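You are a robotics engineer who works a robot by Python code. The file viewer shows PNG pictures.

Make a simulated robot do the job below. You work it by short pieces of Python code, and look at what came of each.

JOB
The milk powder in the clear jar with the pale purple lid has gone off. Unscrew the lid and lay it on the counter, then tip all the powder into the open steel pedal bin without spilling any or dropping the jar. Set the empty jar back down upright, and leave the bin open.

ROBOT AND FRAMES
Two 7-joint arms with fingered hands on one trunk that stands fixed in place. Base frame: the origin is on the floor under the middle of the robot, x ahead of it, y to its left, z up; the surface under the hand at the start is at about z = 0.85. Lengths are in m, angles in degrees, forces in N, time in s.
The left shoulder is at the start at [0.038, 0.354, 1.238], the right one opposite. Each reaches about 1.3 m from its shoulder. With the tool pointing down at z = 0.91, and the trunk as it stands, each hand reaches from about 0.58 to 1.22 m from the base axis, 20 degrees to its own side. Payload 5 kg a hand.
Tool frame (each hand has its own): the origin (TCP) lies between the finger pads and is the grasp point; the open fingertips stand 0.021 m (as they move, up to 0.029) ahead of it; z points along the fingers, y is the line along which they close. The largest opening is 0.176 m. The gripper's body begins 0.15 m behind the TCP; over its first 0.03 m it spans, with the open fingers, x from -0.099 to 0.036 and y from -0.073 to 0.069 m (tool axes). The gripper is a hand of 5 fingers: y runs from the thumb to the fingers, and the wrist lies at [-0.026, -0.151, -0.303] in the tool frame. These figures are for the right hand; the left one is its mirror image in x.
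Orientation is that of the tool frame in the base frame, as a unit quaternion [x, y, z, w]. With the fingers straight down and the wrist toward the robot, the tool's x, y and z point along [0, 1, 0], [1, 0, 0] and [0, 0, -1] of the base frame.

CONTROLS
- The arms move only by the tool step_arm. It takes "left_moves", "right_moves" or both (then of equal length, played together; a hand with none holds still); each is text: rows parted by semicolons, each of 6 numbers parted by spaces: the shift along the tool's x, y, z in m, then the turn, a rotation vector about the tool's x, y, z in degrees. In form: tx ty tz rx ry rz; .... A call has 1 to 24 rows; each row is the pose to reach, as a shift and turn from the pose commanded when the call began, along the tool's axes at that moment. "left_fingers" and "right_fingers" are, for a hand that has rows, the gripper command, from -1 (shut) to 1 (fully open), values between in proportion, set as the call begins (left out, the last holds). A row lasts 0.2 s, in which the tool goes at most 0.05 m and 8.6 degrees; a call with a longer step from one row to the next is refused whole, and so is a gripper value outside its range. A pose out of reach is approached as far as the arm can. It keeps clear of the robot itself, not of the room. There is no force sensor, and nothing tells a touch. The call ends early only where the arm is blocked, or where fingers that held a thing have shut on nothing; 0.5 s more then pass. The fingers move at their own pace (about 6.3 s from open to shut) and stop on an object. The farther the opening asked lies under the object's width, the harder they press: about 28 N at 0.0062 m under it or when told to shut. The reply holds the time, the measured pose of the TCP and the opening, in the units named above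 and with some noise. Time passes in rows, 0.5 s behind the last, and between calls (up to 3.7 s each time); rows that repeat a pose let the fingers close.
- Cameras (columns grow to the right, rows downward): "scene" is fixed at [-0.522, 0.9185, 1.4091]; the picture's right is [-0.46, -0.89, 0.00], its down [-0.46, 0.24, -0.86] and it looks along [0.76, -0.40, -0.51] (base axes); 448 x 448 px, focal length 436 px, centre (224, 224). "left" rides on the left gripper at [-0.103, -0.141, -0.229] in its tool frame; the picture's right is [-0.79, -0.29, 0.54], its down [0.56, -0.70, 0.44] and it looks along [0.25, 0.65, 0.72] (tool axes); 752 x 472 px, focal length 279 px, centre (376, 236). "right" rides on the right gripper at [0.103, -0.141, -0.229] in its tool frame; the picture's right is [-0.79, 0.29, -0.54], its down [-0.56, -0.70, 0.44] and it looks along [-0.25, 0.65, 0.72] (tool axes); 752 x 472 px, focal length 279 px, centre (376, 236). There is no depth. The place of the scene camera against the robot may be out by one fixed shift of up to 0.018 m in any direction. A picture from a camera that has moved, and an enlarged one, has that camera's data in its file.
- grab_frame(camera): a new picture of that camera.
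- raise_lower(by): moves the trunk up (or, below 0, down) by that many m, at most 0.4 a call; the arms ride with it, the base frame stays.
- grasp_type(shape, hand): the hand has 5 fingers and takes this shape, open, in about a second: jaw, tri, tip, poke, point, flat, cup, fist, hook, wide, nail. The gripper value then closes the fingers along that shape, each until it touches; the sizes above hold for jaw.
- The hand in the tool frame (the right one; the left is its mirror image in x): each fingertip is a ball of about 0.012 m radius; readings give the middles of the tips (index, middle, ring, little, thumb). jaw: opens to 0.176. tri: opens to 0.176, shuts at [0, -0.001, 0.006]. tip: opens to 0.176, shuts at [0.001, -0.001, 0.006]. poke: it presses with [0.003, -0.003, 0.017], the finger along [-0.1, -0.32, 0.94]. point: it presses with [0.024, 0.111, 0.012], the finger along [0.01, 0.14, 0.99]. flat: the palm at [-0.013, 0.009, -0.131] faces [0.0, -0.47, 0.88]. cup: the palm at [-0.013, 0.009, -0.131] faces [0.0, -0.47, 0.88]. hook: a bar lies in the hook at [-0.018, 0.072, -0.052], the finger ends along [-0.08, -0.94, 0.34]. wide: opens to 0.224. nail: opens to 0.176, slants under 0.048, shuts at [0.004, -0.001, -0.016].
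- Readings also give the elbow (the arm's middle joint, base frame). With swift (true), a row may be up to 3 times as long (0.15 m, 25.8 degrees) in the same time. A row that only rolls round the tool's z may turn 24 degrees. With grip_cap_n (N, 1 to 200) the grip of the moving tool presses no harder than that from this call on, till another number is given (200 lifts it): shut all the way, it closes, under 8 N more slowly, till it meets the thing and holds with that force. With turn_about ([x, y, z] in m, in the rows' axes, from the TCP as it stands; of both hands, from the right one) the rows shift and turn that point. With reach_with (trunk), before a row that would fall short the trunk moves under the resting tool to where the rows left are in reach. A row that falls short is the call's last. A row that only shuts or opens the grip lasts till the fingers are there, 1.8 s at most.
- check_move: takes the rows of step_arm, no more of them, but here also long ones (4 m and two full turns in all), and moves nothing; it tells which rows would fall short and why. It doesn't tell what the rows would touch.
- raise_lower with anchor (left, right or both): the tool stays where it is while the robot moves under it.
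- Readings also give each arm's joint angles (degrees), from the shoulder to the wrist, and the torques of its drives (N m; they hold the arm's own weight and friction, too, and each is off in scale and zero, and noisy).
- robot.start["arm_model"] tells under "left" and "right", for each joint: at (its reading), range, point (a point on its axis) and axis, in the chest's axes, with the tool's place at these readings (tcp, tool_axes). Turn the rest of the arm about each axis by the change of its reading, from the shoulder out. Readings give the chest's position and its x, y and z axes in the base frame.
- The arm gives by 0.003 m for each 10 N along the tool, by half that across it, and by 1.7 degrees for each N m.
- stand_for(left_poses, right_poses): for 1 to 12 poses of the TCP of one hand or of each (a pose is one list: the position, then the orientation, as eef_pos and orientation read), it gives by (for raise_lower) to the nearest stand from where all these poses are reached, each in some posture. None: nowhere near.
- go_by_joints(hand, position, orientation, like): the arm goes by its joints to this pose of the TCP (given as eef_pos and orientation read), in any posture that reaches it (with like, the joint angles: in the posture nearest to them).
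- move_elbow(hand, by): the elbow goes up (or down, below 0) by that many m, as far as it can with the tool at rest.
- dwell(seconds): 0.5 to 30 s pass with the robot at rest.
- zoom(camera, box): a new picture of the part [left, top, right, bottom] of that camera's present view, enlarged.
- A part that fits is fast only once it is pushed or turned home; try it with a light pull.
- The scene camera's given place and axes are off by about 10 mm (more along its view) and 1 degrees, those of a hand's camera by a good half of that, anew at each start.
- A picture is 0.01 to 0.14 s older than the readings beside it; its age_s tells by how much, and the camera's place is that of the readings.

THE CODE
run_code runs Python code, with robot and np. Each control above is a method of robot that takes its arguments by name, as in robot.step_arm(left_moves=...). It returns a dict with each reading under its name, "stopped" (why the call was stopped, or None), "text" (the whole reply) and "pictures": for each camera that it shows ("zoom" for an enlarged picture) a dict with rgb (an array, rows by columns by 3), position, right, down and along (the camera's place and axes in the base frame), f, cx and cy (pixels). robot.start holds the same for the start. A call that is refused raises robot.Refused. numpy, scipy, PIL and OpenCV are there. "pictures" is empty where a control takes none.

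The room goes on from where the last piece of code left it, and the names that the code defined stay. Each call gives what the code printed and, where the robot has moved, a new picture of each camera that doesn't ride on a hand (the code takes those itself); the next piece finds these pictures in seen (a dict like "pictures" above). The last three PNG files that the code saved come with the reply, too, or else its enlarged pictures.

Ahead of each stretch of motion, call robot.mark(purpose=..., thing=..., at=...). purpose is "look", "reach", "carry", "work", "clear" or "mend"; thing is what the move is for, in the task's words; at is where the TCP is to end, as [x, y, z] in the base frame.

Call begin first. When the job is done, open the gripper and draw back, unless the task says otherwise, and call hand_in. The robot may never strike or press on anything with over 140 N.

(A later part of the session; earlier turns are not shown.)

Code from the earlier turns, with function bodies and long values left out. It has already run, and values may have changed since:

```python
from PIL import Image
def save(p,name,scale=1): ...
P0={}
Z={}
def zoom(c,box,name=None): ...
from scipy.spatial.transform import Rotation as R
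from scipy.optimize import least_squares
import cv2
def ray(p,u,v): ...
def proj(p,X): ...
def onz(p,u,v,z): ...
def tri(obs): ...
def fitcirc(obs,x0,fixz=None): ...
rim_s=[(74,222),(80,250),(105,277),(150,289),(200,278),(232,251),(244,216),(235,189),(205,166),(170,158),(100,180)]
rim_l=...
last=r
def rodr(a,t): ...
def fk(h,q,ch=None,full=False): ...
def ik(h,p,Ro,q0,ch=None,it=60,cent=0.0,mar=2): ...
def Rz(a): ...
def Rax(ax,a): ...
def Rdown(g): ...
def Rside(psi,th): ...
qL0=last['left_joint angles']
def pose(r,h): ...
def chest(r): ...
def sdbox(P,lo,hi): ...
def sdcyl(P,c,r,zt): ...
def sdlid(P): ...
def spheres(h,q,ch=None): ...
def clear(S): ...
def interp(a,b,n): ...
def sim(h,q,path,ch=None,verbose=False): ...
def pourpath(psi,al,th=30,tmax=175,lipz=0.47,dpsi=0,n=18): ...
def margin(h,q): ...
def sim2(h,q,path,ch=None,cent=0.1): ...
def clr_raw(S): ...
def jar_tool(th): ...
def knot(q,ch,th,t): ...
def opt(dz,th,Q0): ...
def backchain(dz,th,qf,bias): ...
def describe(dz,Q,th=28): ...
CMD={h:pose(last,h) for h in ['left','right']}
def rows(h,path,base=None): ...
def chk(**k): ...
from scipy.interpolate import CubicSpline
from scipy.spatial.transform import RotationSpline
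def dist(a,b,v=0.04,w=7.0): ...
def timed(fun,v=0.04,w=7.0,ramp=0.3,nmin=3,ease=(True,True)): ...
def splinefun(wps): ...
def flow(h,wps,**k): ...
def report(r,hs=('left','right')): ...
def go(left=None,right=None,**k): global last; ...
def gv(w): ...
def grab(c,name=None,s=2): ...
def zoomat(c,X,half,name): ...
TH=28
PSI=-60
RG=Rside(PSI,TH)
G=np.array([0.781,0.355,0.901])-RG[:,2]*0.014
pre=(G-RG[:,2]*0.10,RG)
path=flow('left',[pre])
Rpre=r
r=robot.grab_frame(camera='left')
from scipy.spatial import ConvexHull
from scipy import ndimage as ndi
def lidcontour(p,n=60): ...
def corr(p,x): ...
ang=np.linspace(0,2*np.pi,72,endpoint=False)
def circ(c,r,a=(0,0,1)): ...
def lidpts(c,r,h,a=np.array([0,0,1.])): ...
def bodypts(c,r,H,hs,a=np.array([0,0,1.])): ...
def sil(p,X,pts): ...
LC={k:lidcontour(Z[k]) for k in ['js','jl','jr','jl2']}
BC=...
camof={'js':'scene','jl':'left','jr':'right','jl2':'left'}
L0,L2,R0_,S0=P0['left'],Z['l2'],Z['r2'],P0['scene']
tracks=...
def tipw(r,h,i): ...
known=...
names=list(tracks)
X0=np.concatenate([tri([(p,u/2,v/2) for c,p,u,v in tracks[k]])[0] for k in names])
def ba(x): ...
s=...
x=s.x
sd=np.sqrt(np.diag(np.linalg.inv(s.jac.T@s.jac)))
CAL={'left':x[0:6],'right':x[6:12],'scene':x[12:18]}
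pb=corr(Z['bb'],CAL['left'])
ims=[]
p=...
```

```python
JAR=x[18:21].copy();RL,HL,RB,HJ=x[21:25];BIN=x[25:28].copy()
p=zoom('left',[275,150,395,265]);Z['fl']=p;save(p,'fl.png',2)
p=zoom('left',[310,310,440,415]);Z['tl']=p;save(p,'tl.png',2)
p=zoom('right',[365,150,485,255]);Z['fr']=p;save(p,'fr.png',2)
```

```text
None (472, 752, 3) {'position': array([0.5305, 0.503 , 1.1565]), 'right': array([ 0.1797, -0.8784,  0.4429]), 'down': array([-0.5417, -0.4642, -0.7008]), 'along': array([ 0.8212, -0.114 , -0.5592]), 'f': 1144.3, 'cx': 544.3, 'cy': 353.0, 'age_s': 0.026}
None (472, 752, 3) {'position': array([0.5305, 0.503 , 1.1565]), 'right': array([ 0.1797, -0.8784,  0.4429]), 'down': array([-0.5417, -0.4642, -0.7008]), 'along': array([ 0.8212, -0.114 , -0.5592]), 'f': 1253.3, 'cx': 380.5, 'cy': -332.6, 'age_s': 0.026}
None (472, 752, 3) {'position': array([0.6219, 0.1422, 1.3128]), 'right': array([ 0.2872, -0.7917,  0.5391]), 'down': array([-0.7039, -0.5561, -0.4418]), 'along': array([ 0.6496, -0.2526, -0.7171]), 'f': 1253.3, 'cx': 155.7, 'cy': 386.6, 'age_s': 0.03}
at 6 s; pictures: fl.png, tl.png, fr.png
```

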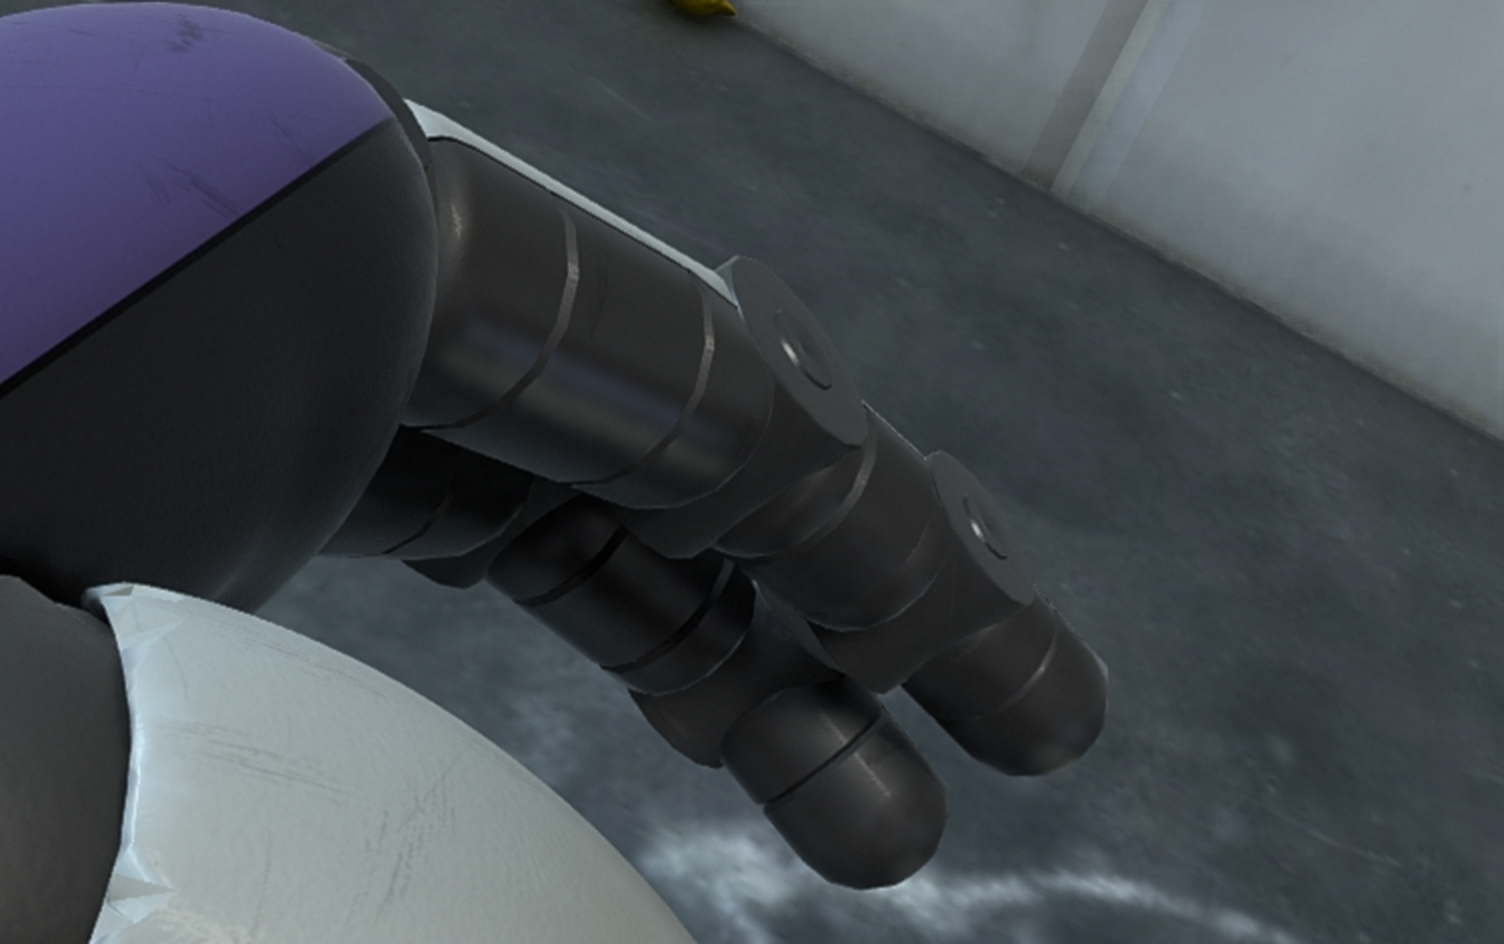

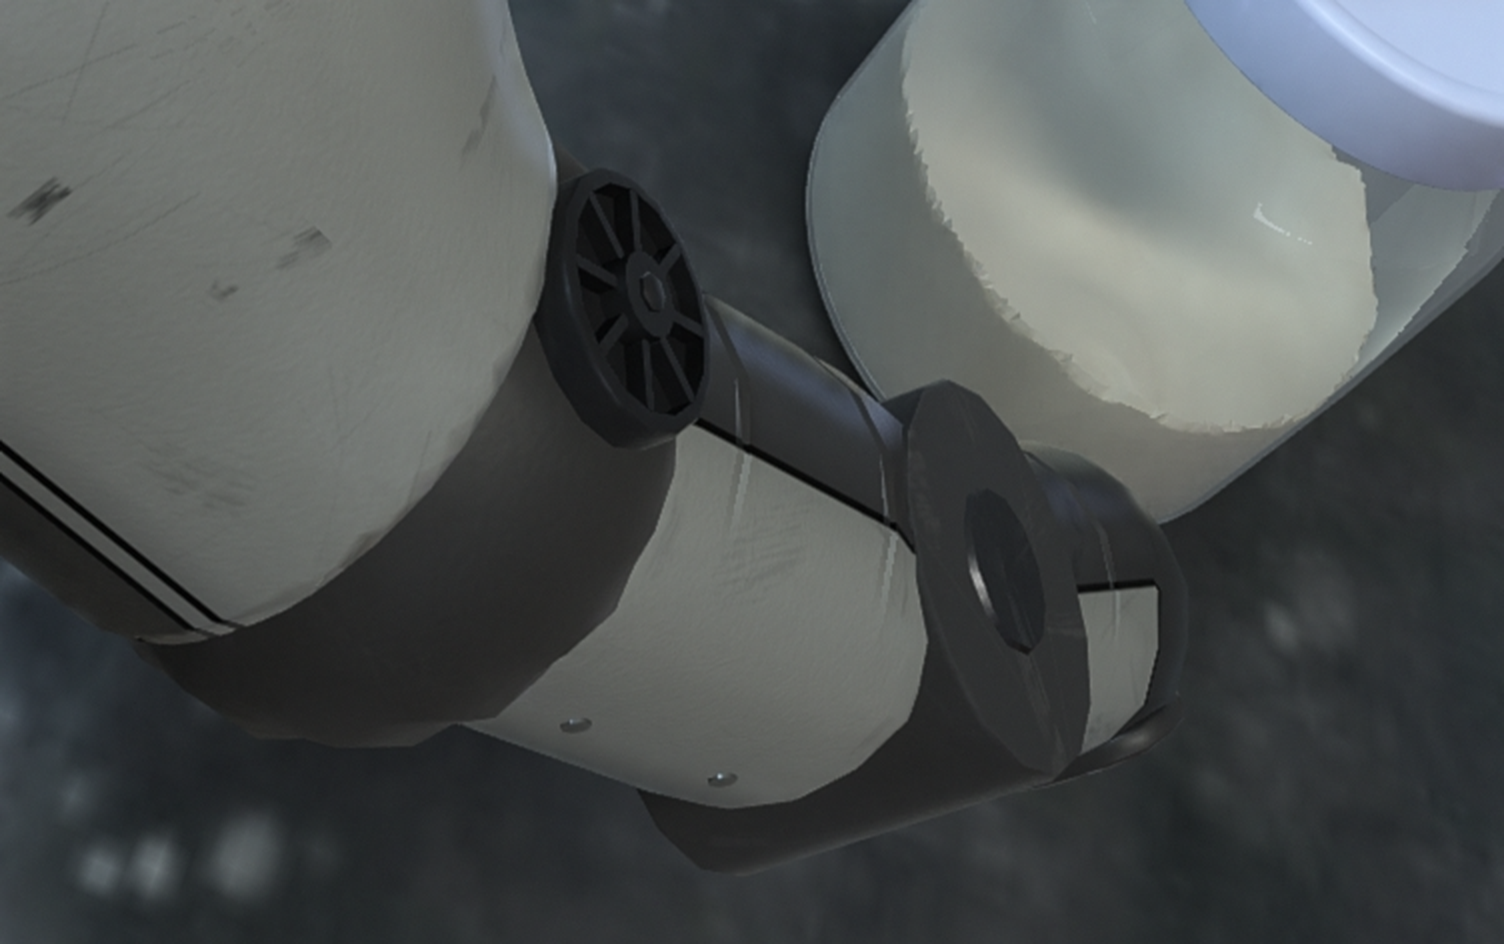

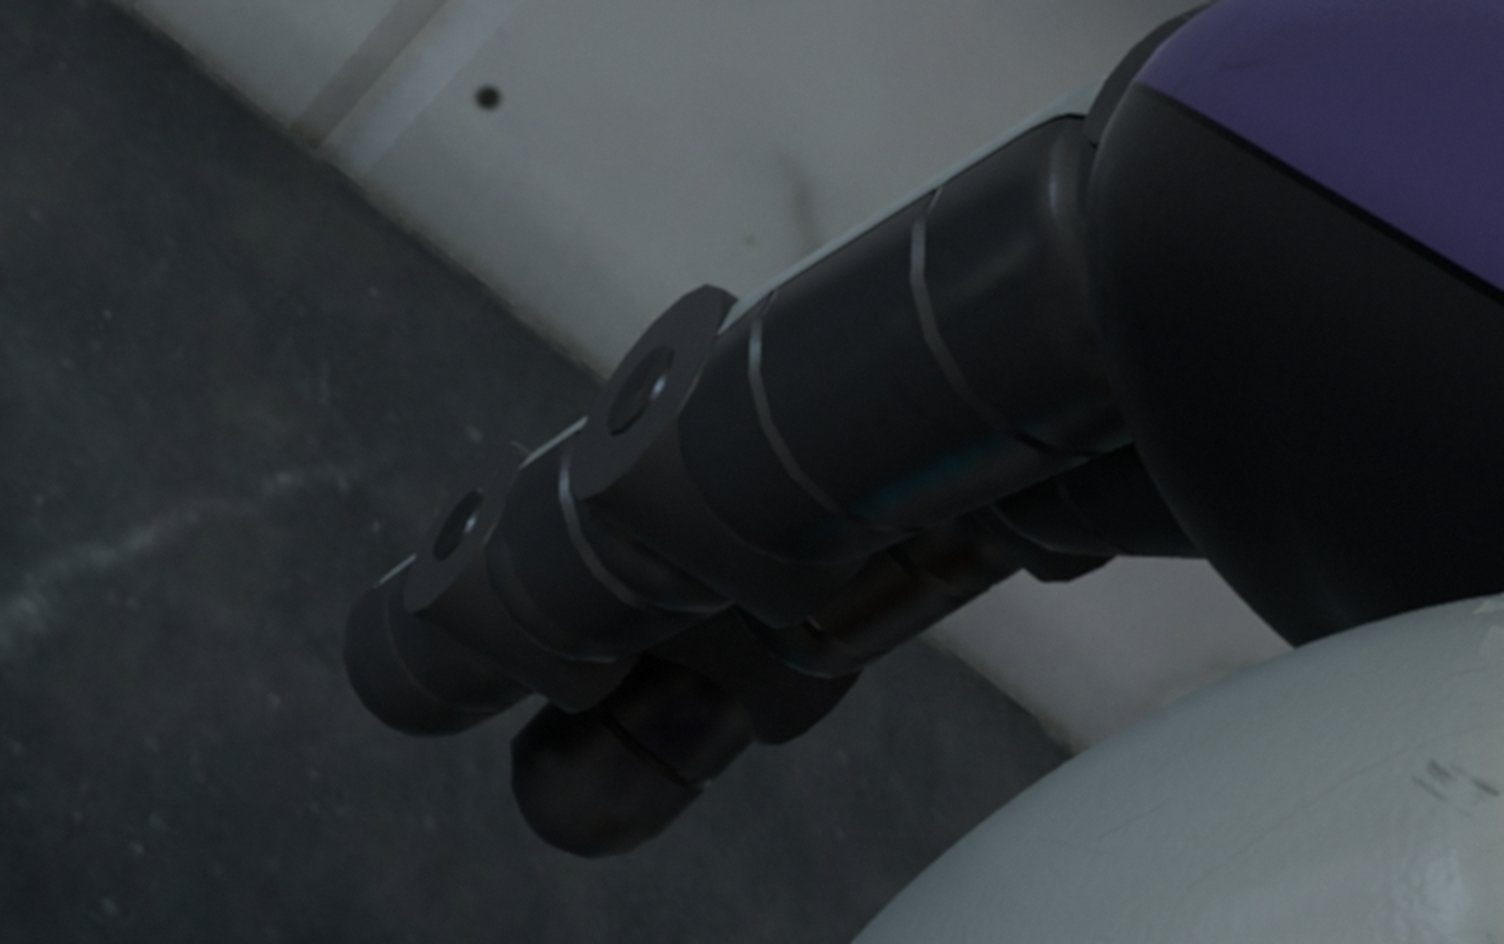

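```python
def C(k,c): return corr(Z[k],CAL[c])
def totool(r,h,X): p,Ro=pose(r,h);return (np.array(X)-p)@Ro
def onx(r,h,p,u,v,x):
    o,d=ray(p,u,v);P,Ro=pose(r,h);o=(o-P)@Ro;d=d@Ro;return o+d*(x-o[0])/d[0]
hs=C('hs','scene');fr=C('fr','right');bbr=C('bbr','right');r2=C('r2','right')
for n,o in {'tip':[(hs,134,335),(fr,425/2,660/2)],'dip':[(hs,124,294),(fr,458/2,525/2)],'dip2':[(C('l2','left'),1417/2,570/2),(fr,458/2,525/2)],'pip':[(hs,134,224),(fr,641/2,390/2)],'mtip':[(hs,174,333),(fr,590/2,778/2)],'tIP':[(hs,310,323),(bbr,419/2,503/2)],'tMCP':[(hs,285,212),(bbr,763/2,122/2)],'corner':[(hs,163,83),(fr,1137/2,83/2)]}.items():
    X,e=tri(o);print(n,totool(Rpre,'right',X),round(e[0],4))
print('ring pip',onx(Rpre,'right',hs,255,226,-0.031))
fl=C('fl','left');tl=C('tl','left')
for n,p,u,v,xx in [('tip',fl,1032,698,-0.0146),('mtip',fl,868,812,0.015),('dip',fl,984,527,-0.028),('pip',fl,803,347,-0.031),('tIP',tl,1005,572,-0.018),('tMCP',tl,652,292,-0.022)]: print('L',n,onx(Rpre,'left',p,u/2,v/2,xx))
for n,p,u,v,xx in [('tip',fr,425,660,0.015),('mtip',fr,590,778,-0.015),('dip',fr,458,525,0.028),('pip',fr,641,390,0.031),('tIP',bbr,419,503,0.018),('tMCP',bbr,763,122,0.022)]: print('R',n,onx(Rpre,'right',p,u/2,v/2,xx))
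print(proj(fl,[tipw(Rpre,'left',0),tipw(Rpre,'left',1)])*2,proj(fr,[tipw(Rpre,'right',0),tipw(Rpre,'right',1)])*2,proj(tl,tipw(Rpre,'left',4))*2,proj(bbr,tipw(Rpre,'right',4))*2)
```

```text
tip [0.0141 0.1005 0.008 ] 0.0012
dip [ 0.0265  0.0951 -0.0189] 0.0006
dip2 [ 0.0259  0.0944 -0.0186] 0.0003
pip [ 0.0286  0.0817 -0.0618] 0.0008
mtip [-0.0165  0.1023  0.01  ] 0.0005
tIP [ 0.0158 -0.0897 -0.0314] 0.0007
tMCP [ 0.0261 -0.0726 -0.0888] 0.0002
corner [ 0.0374  0.0375 -0.1438] 0.0025
ring pip [-0.031   0.0393 -0.0616]
L tip [-0.0146  0.0828  0.0097]
L mtip [0.015  0.0799 0.0059]
L dip [-0.028   0.0882 -0.0185]
L pip [-0.031   0.0858 -0.0632]
L tIP [-0.018  -0.0879 -0.0384]
L tMCP [-0.022  -0.0755 -0.0857]
R tip [0.015  0.0949 0.0036]
R mtip [-0.015   0.0982  0.0064]
R dip [ 0.028   0.0887 -0.0239]
R pip [ 0.031   0.0724 -0.0678]
R tIP [ 0.018  -0.0917 -0.0377]
R tMCP [ 0.022  -0.0694 -0.0821]
[[1028.2592  706.2317]
 [ 873.335   817.9651]] [[425.9299 642.8164]
 [590.0332 772.0349]] [[1049.5056  631.4961]] [[318.1239 724.2403]]
at 6 s; pictures: none, as the robot has not moved
```

```python
TH=30;RG=Rside(PSI,TH)
G=np.array([JAR[0],JAR[1],0.899])-RG[:,2]*0.005
ERRL=np.array([-0.002,-0.0005,0.003])
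print(G)
robot.mark(purpose='reach',thing='clear jar',at=list(G))
r=go(left=flow('left',[(G-ERRL,RG)],v=0.02),left_fingers=gv(0.108))
Rin=r
zoomat('left',[0.7825,0.35,0.91],100,'jl3');zoomat('right',[0.7825,0.35,0.91],70,'jr3');zoomat('scene',[0.77,0.38,0.91],42,'js3')
```

```text
[0.7803 0.3537 0.9015]
t 7.5 stopped None chest [0.0358, 0.0, 1.2393]
left [0.7797 0.3542 0.8979] err [-0.0026  0.     -0.0006] [-0.03 -0.16 -0.11] w 0.1075 q [8.9, 20.0, 9.1, 122.3, 39.6, -62.2, 57.6] el [0.1132, 0.5337, 0.7764]
   tips [[-0.0149, 0.0657, 0.0068], [0.0159, 0.0669, 0.0071], [0.0001, -0.0685, 0.0054]] tq [51.07, 9.98, 13.35, 36.12, 1.03, 7.83, -0.4]
at 7 s; pictures: scene, jl3.png, jr3.png, js3.png
```

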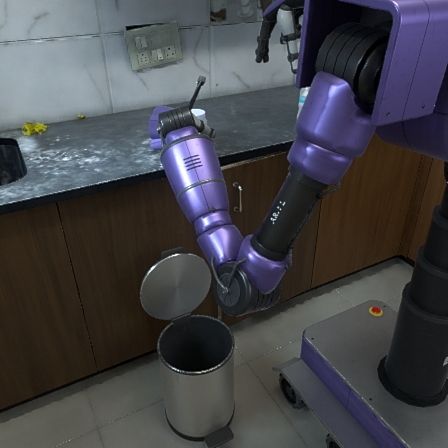

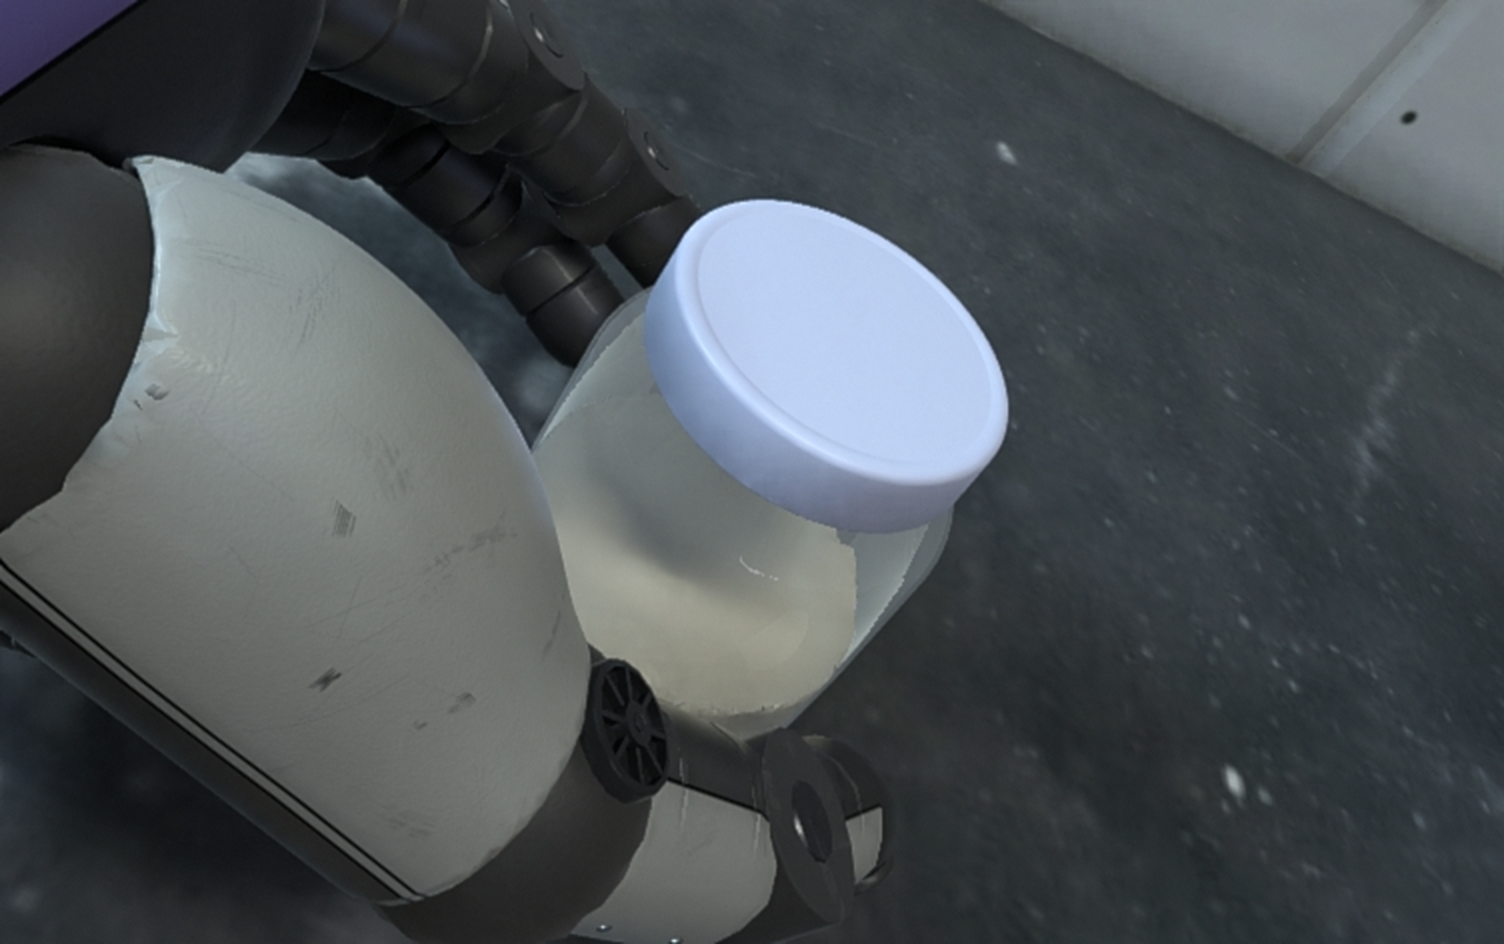

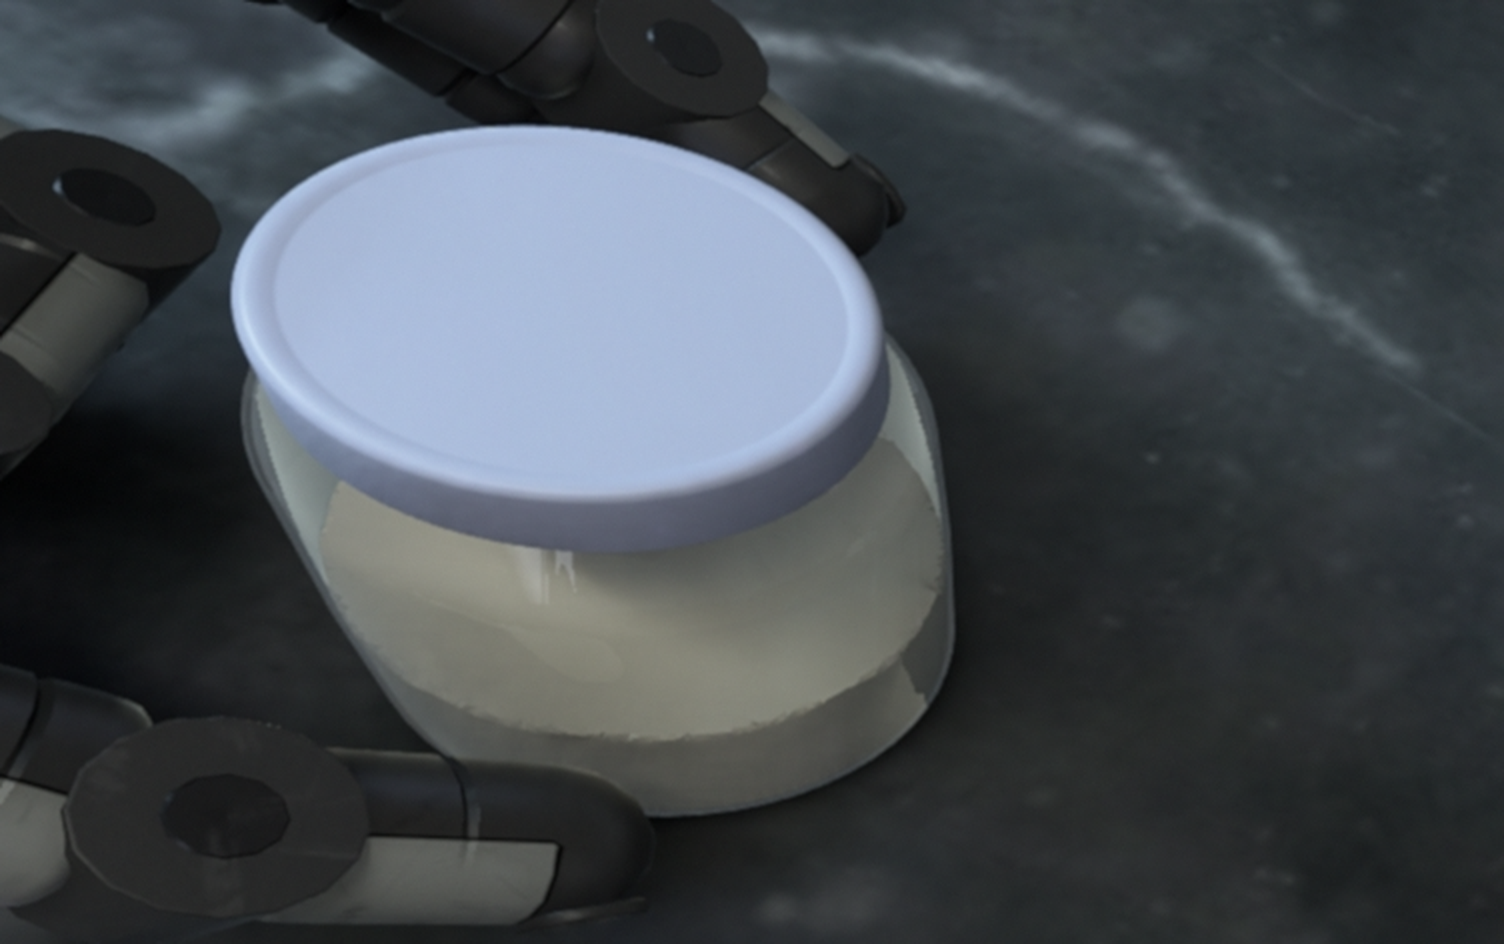

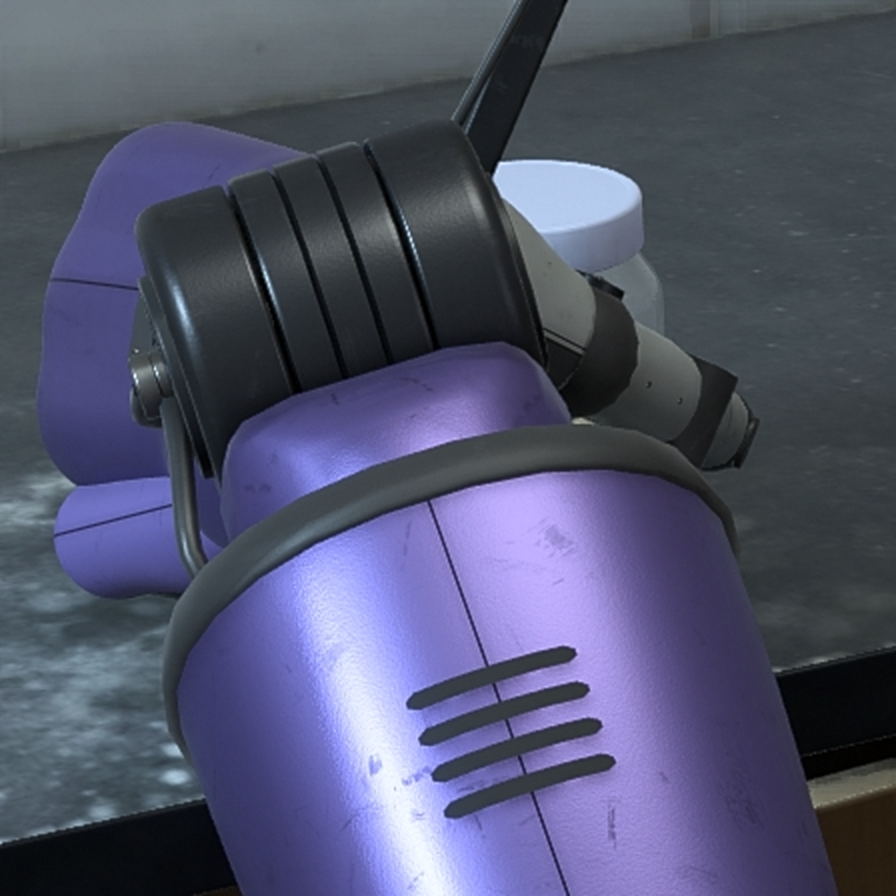

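```python
def lidcontour(p,n=60,thr=14,bmin=105):
    im=cv2.GaussianBlur(p['rgb'].astype(np.float32),(0,0),0.8)
    m=((im[...,2]-im[...,1])>thr)&(im[...,2]>bmin)
    m=ndi.binary_opening(ndi.binary_fill_holes(m),iterations=3)
    lab,k=ndi.label(m);m=lab==(1+np.argmax(ndi.sum(m*(im[...,1]>130),lab,range(1,k+1))))
    c=max(cv2.findContours(m.astype(np.uint8),cv2.RETR_EXTERNAL,cv2.CHAIN_APPROX_NONE)[0],key=len)[:,0,:]+0.5
    return c[np.linspace(0,len(c)-1,n).astype(int)]
LC['jr']=lidcontour(Z['jr'],thr=10,bmin=60);LC['jl3']=lidcontour(Z['jl3'],bmin=70);LC['jr3']=lidcontour(Z['jr3'],thr=10,bmin=55)
camof.update(jl3='left',jr3='right')
BC['jl3']=np.array([(540,428),(590,345),(800,716),(870,630),(925,575)])/2
BC['jr3']=np.array([(270,505),(350,635),(420,738),(680,817),(800,798),(900,742),(952,665),(950,520)])/2
tracks['dot1'].append(('left',Z['jl3'],1006,153));tracks['dot2'].append(('left',Z['jl3'],1234,781));tracks['wdot'].append(('left',Z['jl3'],1409,118));tracks['wdot'][0]=('right',Z['fr'],487,97)
tracks['Ldip']=[('left',Z['jl3'],657,150),('right',Z['jr3'],684,48)];tracks['LtIP']=[('left',Z['jl3'],812,822),('right',Z['jr3'],226,816)]
known=[('left',Z['fl'],tipw(Rpre,'left',0),1032,700),('left',Z['fl'],tipw(Rpre,'left',1),868,812),('left',Z['jl3'],tipw(Rin,'left',1),583,320),('left',L0,tipw(robot.start,'left',1),687,478),
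('right',Z['fr'],tipw(Rpre,'right',0),425,657),('right',Z['fr'],tipw(Rpre,'right',1),590,778),('right',Z['jr3'],tipw(Rin,'left',0),825,205),('right',Z['jr3'],tipw(Rin,'left',4),545,845)]
names=list(tracks);X0=np.concatenate([tri([(p,u/2,v/2) for c,p,u,v in tracks[k]])[0] for k in names])
s=least_squares(ba,np.r_[x[:29],X0],x_scale=0.01,loss='soft_l1');x=s.x;sd=np.sqrt(np.diag(np.linalg.inv(s.jac.T@s.jac)))
CAL={'left':x[0:6],'right':x[6:12],'scene':x[12:18]}
print(s.cost,np.abs(s.fun).max(),CAL);print('lid',x[18:25],sd[18:25]);print('bin',x[25:29],sd[25:29])
JAR=x[18:21].copy();RL,HL,RB,HJ=x[21:25];BIN=x[25:28].copy();PT=dict(zip(names,x[29:].reshape(-1,3)))
print('dip',totool(Rin,'left',PT['Ldip']),'tIP',totool(Rin,'left',PT['LtIP']))
H=Rz(PSI)
for i in (0,1,4): print(i,(tipw(Rin,'left',i)-JAR)@H)
print('ring dip',onx(Rin,'left',C('jr3','right'),52,98,0.032))
```

```text
22.27209200060614 1.6936800106331045 {'left': array([ 0.003 ,  0.0024,  0.0057,  0.0027,  0.0009, -0.0041]), 'right': array([ 0.004 ,  0.0021, -0.001 , -0.0029,  0.002 ,  0.0081]), 'scene': array([-0.018 , -0.004 ,  0.0116, -0.001 ,  0.001 ,  0.0007])}
lid [0.7799 0.3498 0.9589 0.0359 0.0156 0.0412 0.1074] [0.002  0.0007 0.0017 0.0002 0.0005 0.0002 0.0008]
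bin [0.4003 0.5498 0.3405 0.122 ] [0.0025 0.0024 0.0073 0.0013]
dip [-0.0297  0.0746 -0.021 ] tIP [-0.0158 -0.0803 -0.032 ]
0 [ 0.0095  0.0677 -0.0514]
1 [-0.0056  0.069  -0.0782]
4 [ 0.0006 -0.0665 -0.064 ]
ring dip [ 0.032   0.0403 -0.0636]
at 7 s; pictures: none, as the robot has not moved
```

```python
tgt=(CMD['left'][0]+H@np.array([0,-0.0018,0.002]),RG)
robot.mark(purpose='reach',thing='clear jar',at=list(tgt[0]))
r=go(left=[tgt,tgt],left_fingers=-1)
Rcl=r;print(r['left_fingertips'])
zoomat('left',[0.7825,0.35,0.91],100,'jl4');zoomat('right',[0.7825,0.35,0.91],70,'jr4')
```

```text
t 8.3 stopped None chest [0.0358, -0.0002, 1.2393]
left [0.7791 0.353  0.8995] err [-0.0017 -0.0003 -0.001 ] [-0.08 -0.13 -0.02] w 0.0895 q [8.8, 20.0, 9.1, 122.7, 39.5, -62.4, 57.8] el [0.112, 0.5282, 0.7769]
   tips [[-0.0144, 0.0558, 0.007], [0.0161, 0.056, 0.0068], [0.0004, -0.0588, 0.0048]] tq [51.4, 10.8, 12.56, 36.31, 1.19, 7.9, -0.55]
[[-0.0144, 0.0558, 0.007], [0.0161, 0.056, 0.0068], [0.0441, -0.0119, -0.0965], [0.0643, -0.0131, -0.108], [0.0004, -0.0588, 0.0048]]
at 9 s; pictures: scene, jl4.png, jr4.png
```

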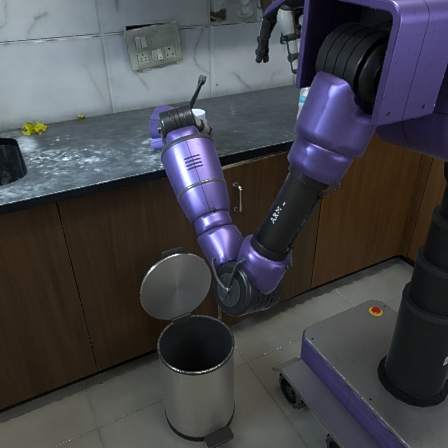

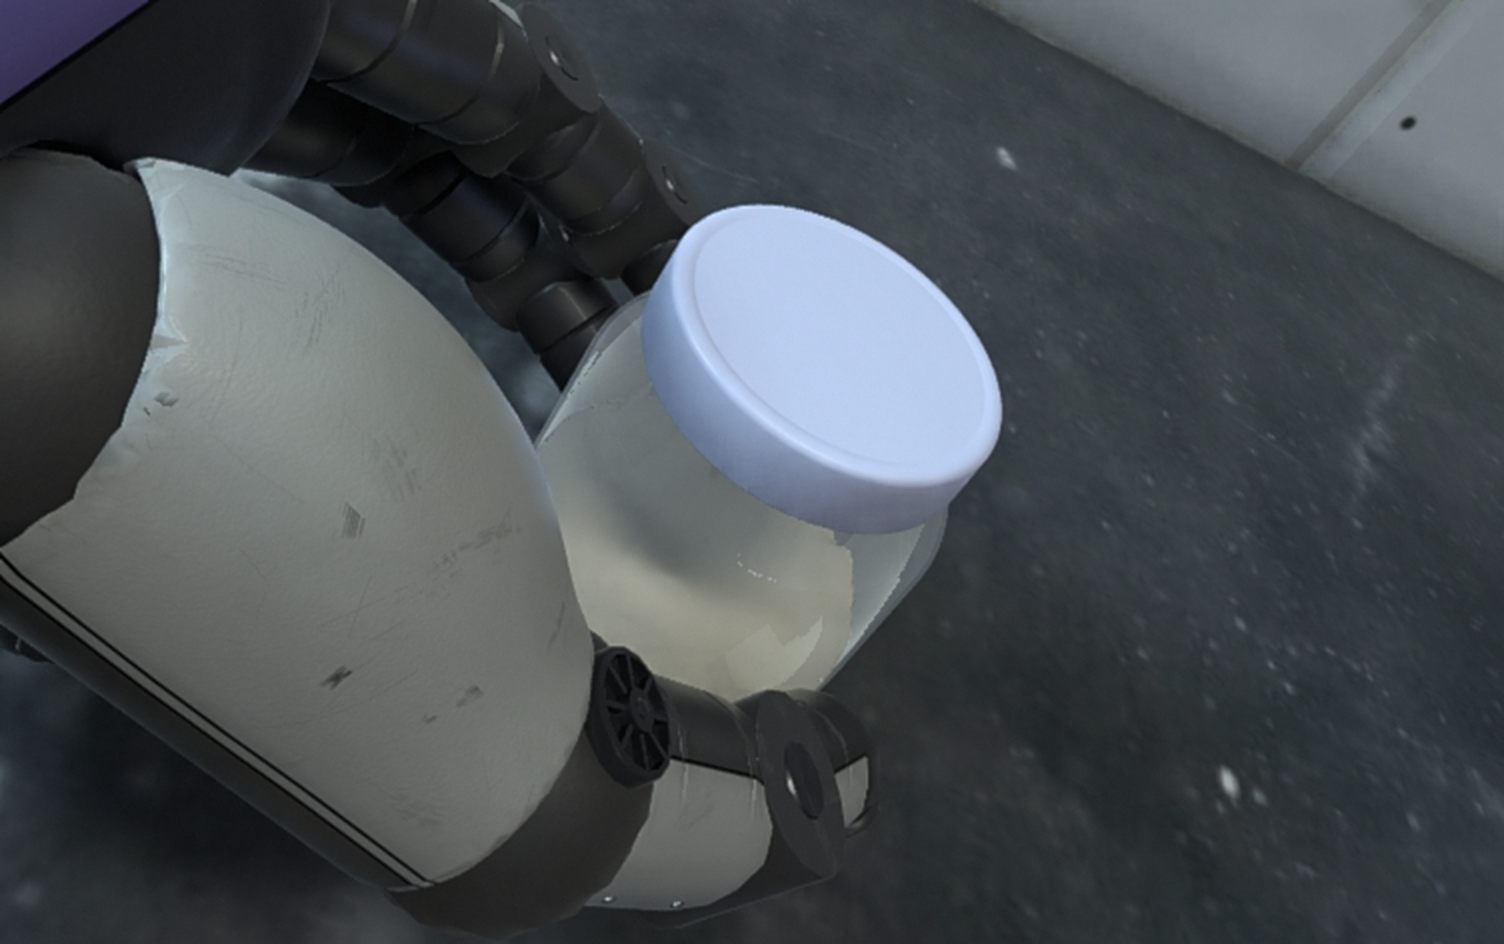

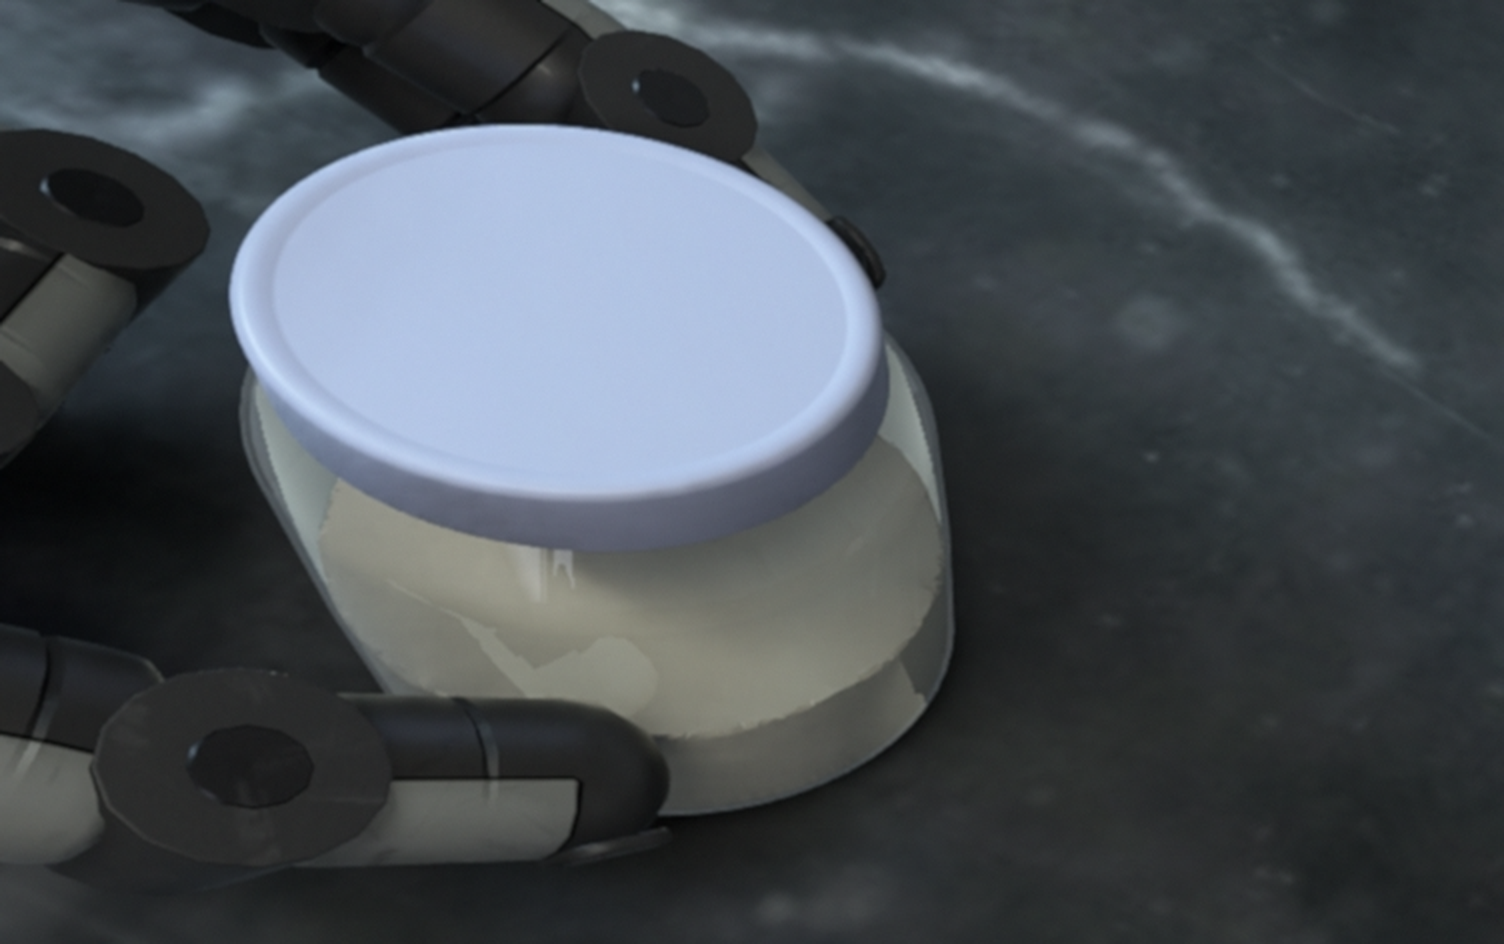

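```python
r=go(left=[CMD['left']],left_fingers=-1)
Rcl=r;print(r['left_fingertips'])
zoomat('left',[0.7825,0.35,0.91],100,'jl4');zoomat('right',[0.7825,0.35,0.91],70,'jr4')
def fitlid(obs,c0,fixa=None):
    def res(v):
        a=np.array([v[3],v[4],1.]) if fixa is None else fixa;a=a/np.linalg.norm(a)
        return np.concatenate([sil(p,lidpts(v[:3],RL,HL,a),pts)/0.001 for p,pts in obs])
    s=least_squares(res,np.r_[c0,0,0],x_scale=0.01,loss='soft_l1');return s.x[:3],np.degrees(s.x[3:]).round(2),np.median(np.abs(s.fun)).round(2)
oL=(C('jl4','left'),lidcontour(Z['jl4'],bmin=70));oR=(C('jr4','right'),lidcontour(Z['jr4'],thr=10,bmin=55))
print(fitlid([oL,oR],JAR),fitlid([oL],JAR),fitlid([oR],JAR))
```

```text
t 9.3 stopped None chest [0.0357, -0.0002, 1.2393]
left [0.779  0.3531 0.8996] err [-0.0018 -0.0002 -0.0009] [-0.13 -0.22  0.01] w 0.0728 q [8.8, 20.0, 9.1, 122.7, 39.4, -62.5, 57.8] el [0.112, 0.5282, 0.7769]
   tips [[-0.0149, 0.0476, 0.0072], [0.0159, 0.0484, 0.0062], [-0.0003, -0.0506, 0.005]] tq [49.45, 10.4, 14.36, 37.39, 0.91, 7.99, -0.45]
[[-0.0149, 0.0476, 0.0072], [0.0159, 0.0484, 0.0062], [0.043, -0.0115, -0.1024], [0.0634, -0.0129, -0.1128], [-0.0003, -0.0506, 0.005]]
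(array([0.7791, 0.3507, 0.9587]), array([0.5 , 0.04]), np.float64(0.46)) (array([0.7801, 0.3506, 0.9581]), array([0.32, 0.52]), np.float64(0.59)) (array([0.7788, 0.3503, 0.9592]), array([ 0.38, -0.04]), np.float64(0.4))
at 9 s; pictures: scene, jl4.png, jr4.png
```

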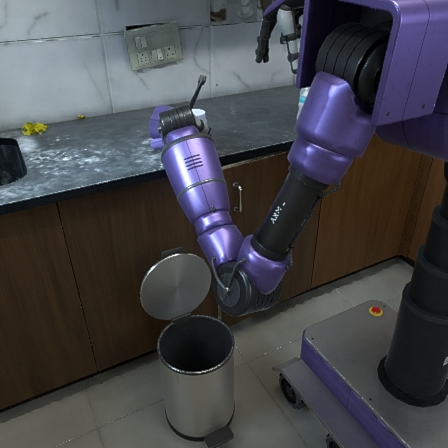

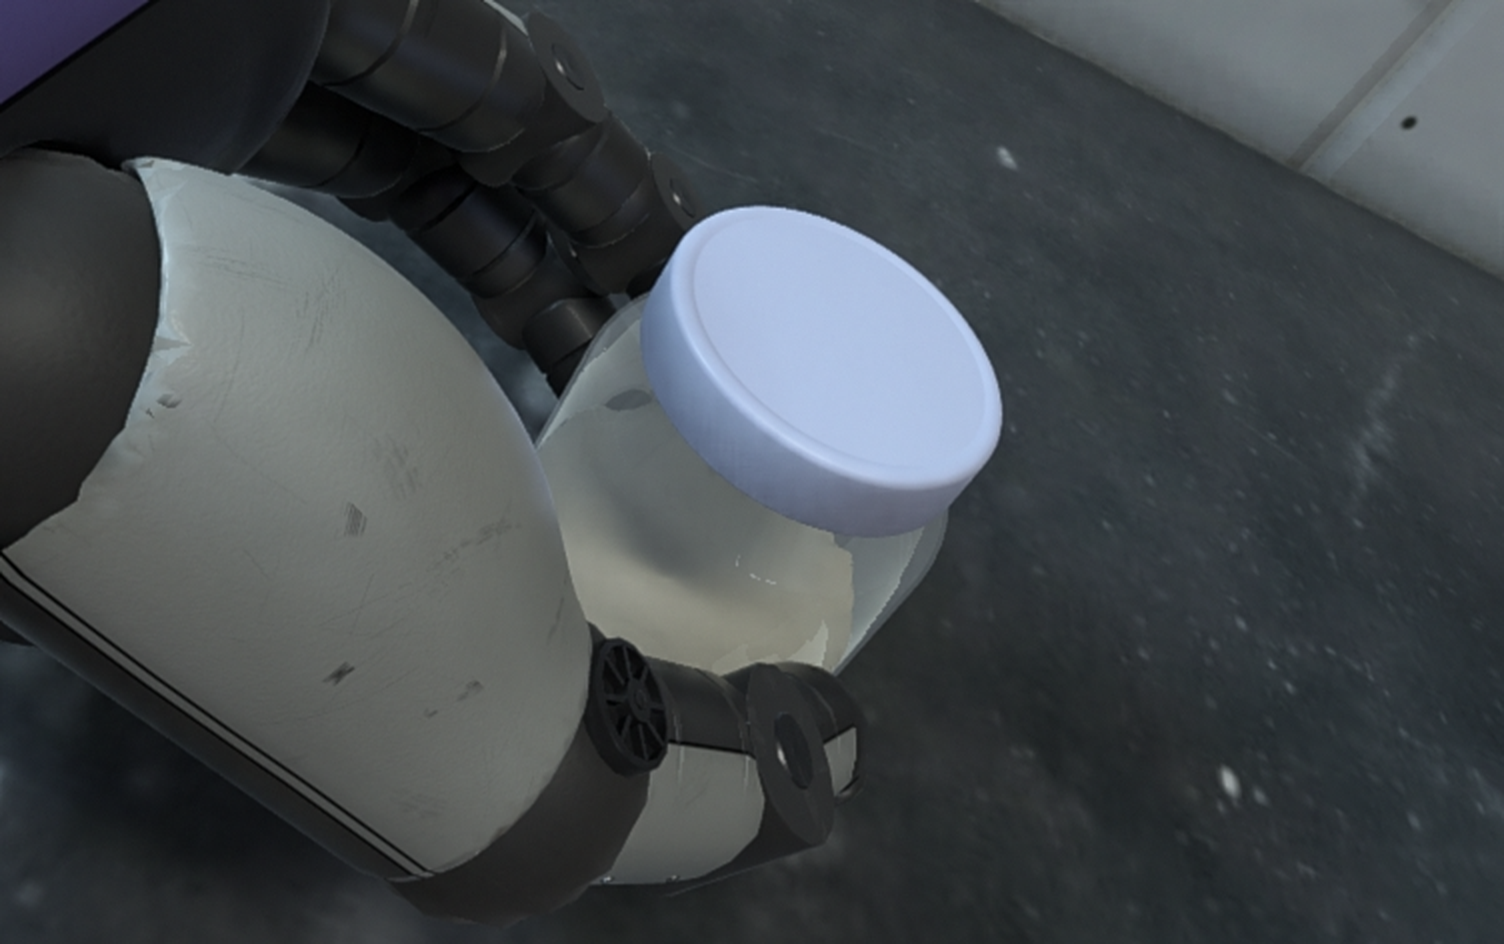

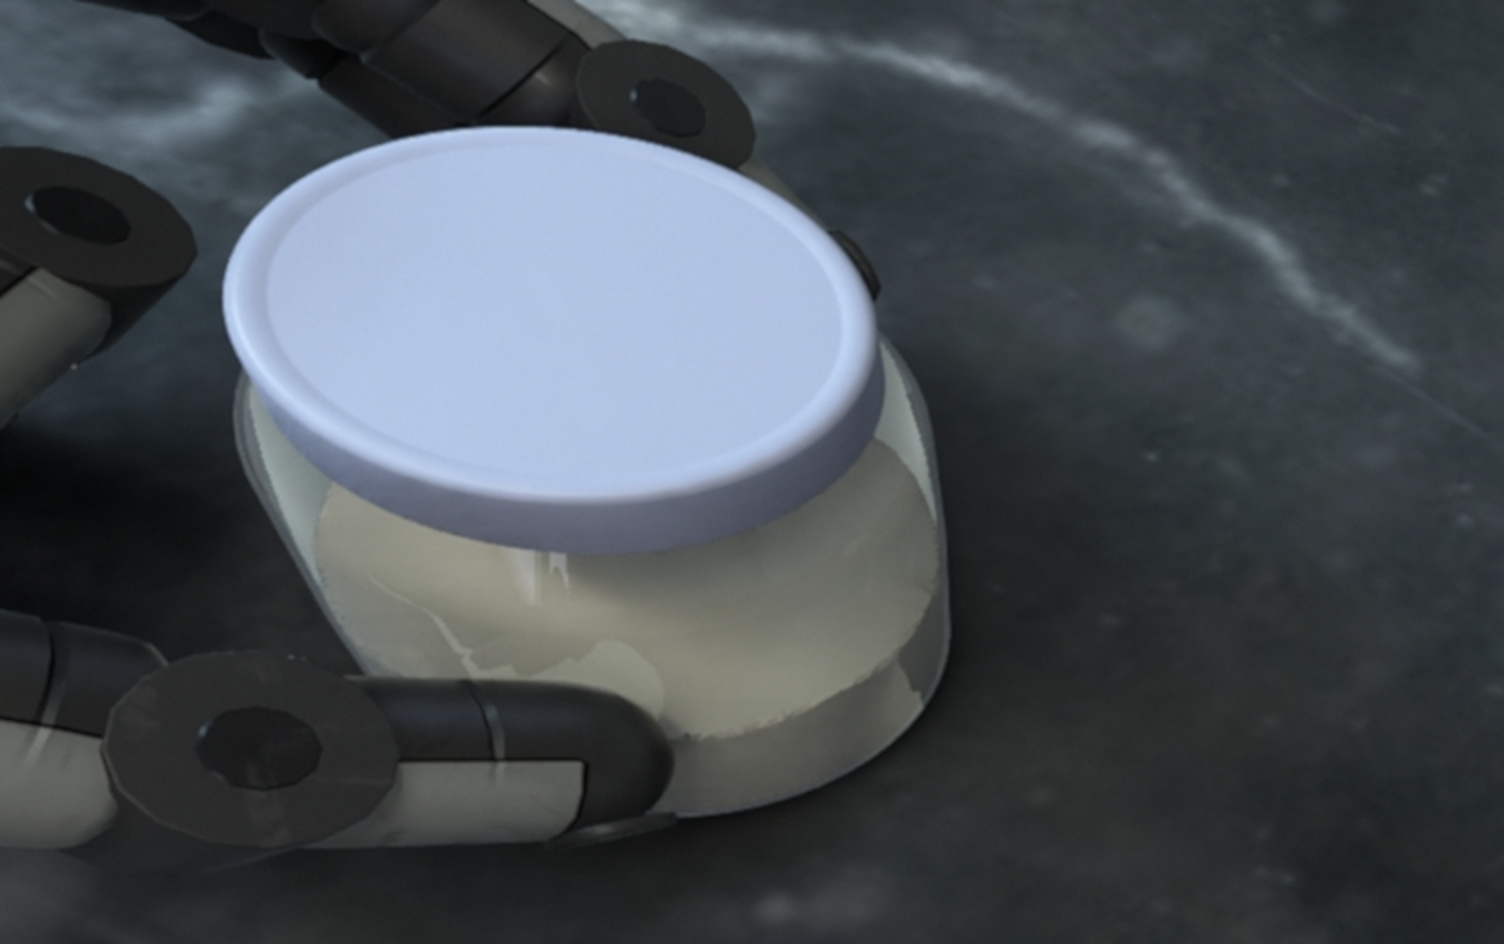

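```python
zoomat('left',[0.7825,0.35,0.91],100,'jl5');zoomat('right',[0.7825,0.35,0.91],70,'jr5');zoomat('scene',[0.77,0.38,0.91],42,'js5')
print(robot.check_move(left_moves='0 0 0 0 0 0')['text'])
print([tipw(Rcl,'left',i) for i in (0,1,4)])
```

```text
every row is in reach
left fingertips at the last pose, as now bent (base frame): [[0.828, 0.366, 0.911], [0.82, 0.38, 0.885], [0.713, 0.443, 0.915], [0.703, 0.46, 0.903], [0.737, 0.324, 0.898]]
[array([0.827 , 0.3651, 0.9091]), array([0.8197, 0.3795, 0.8828]), array([0.7374, 0.3239, 0.8973])]
at 9 s; pictures: scene, jl5.png, jr5.png, js5.png
```

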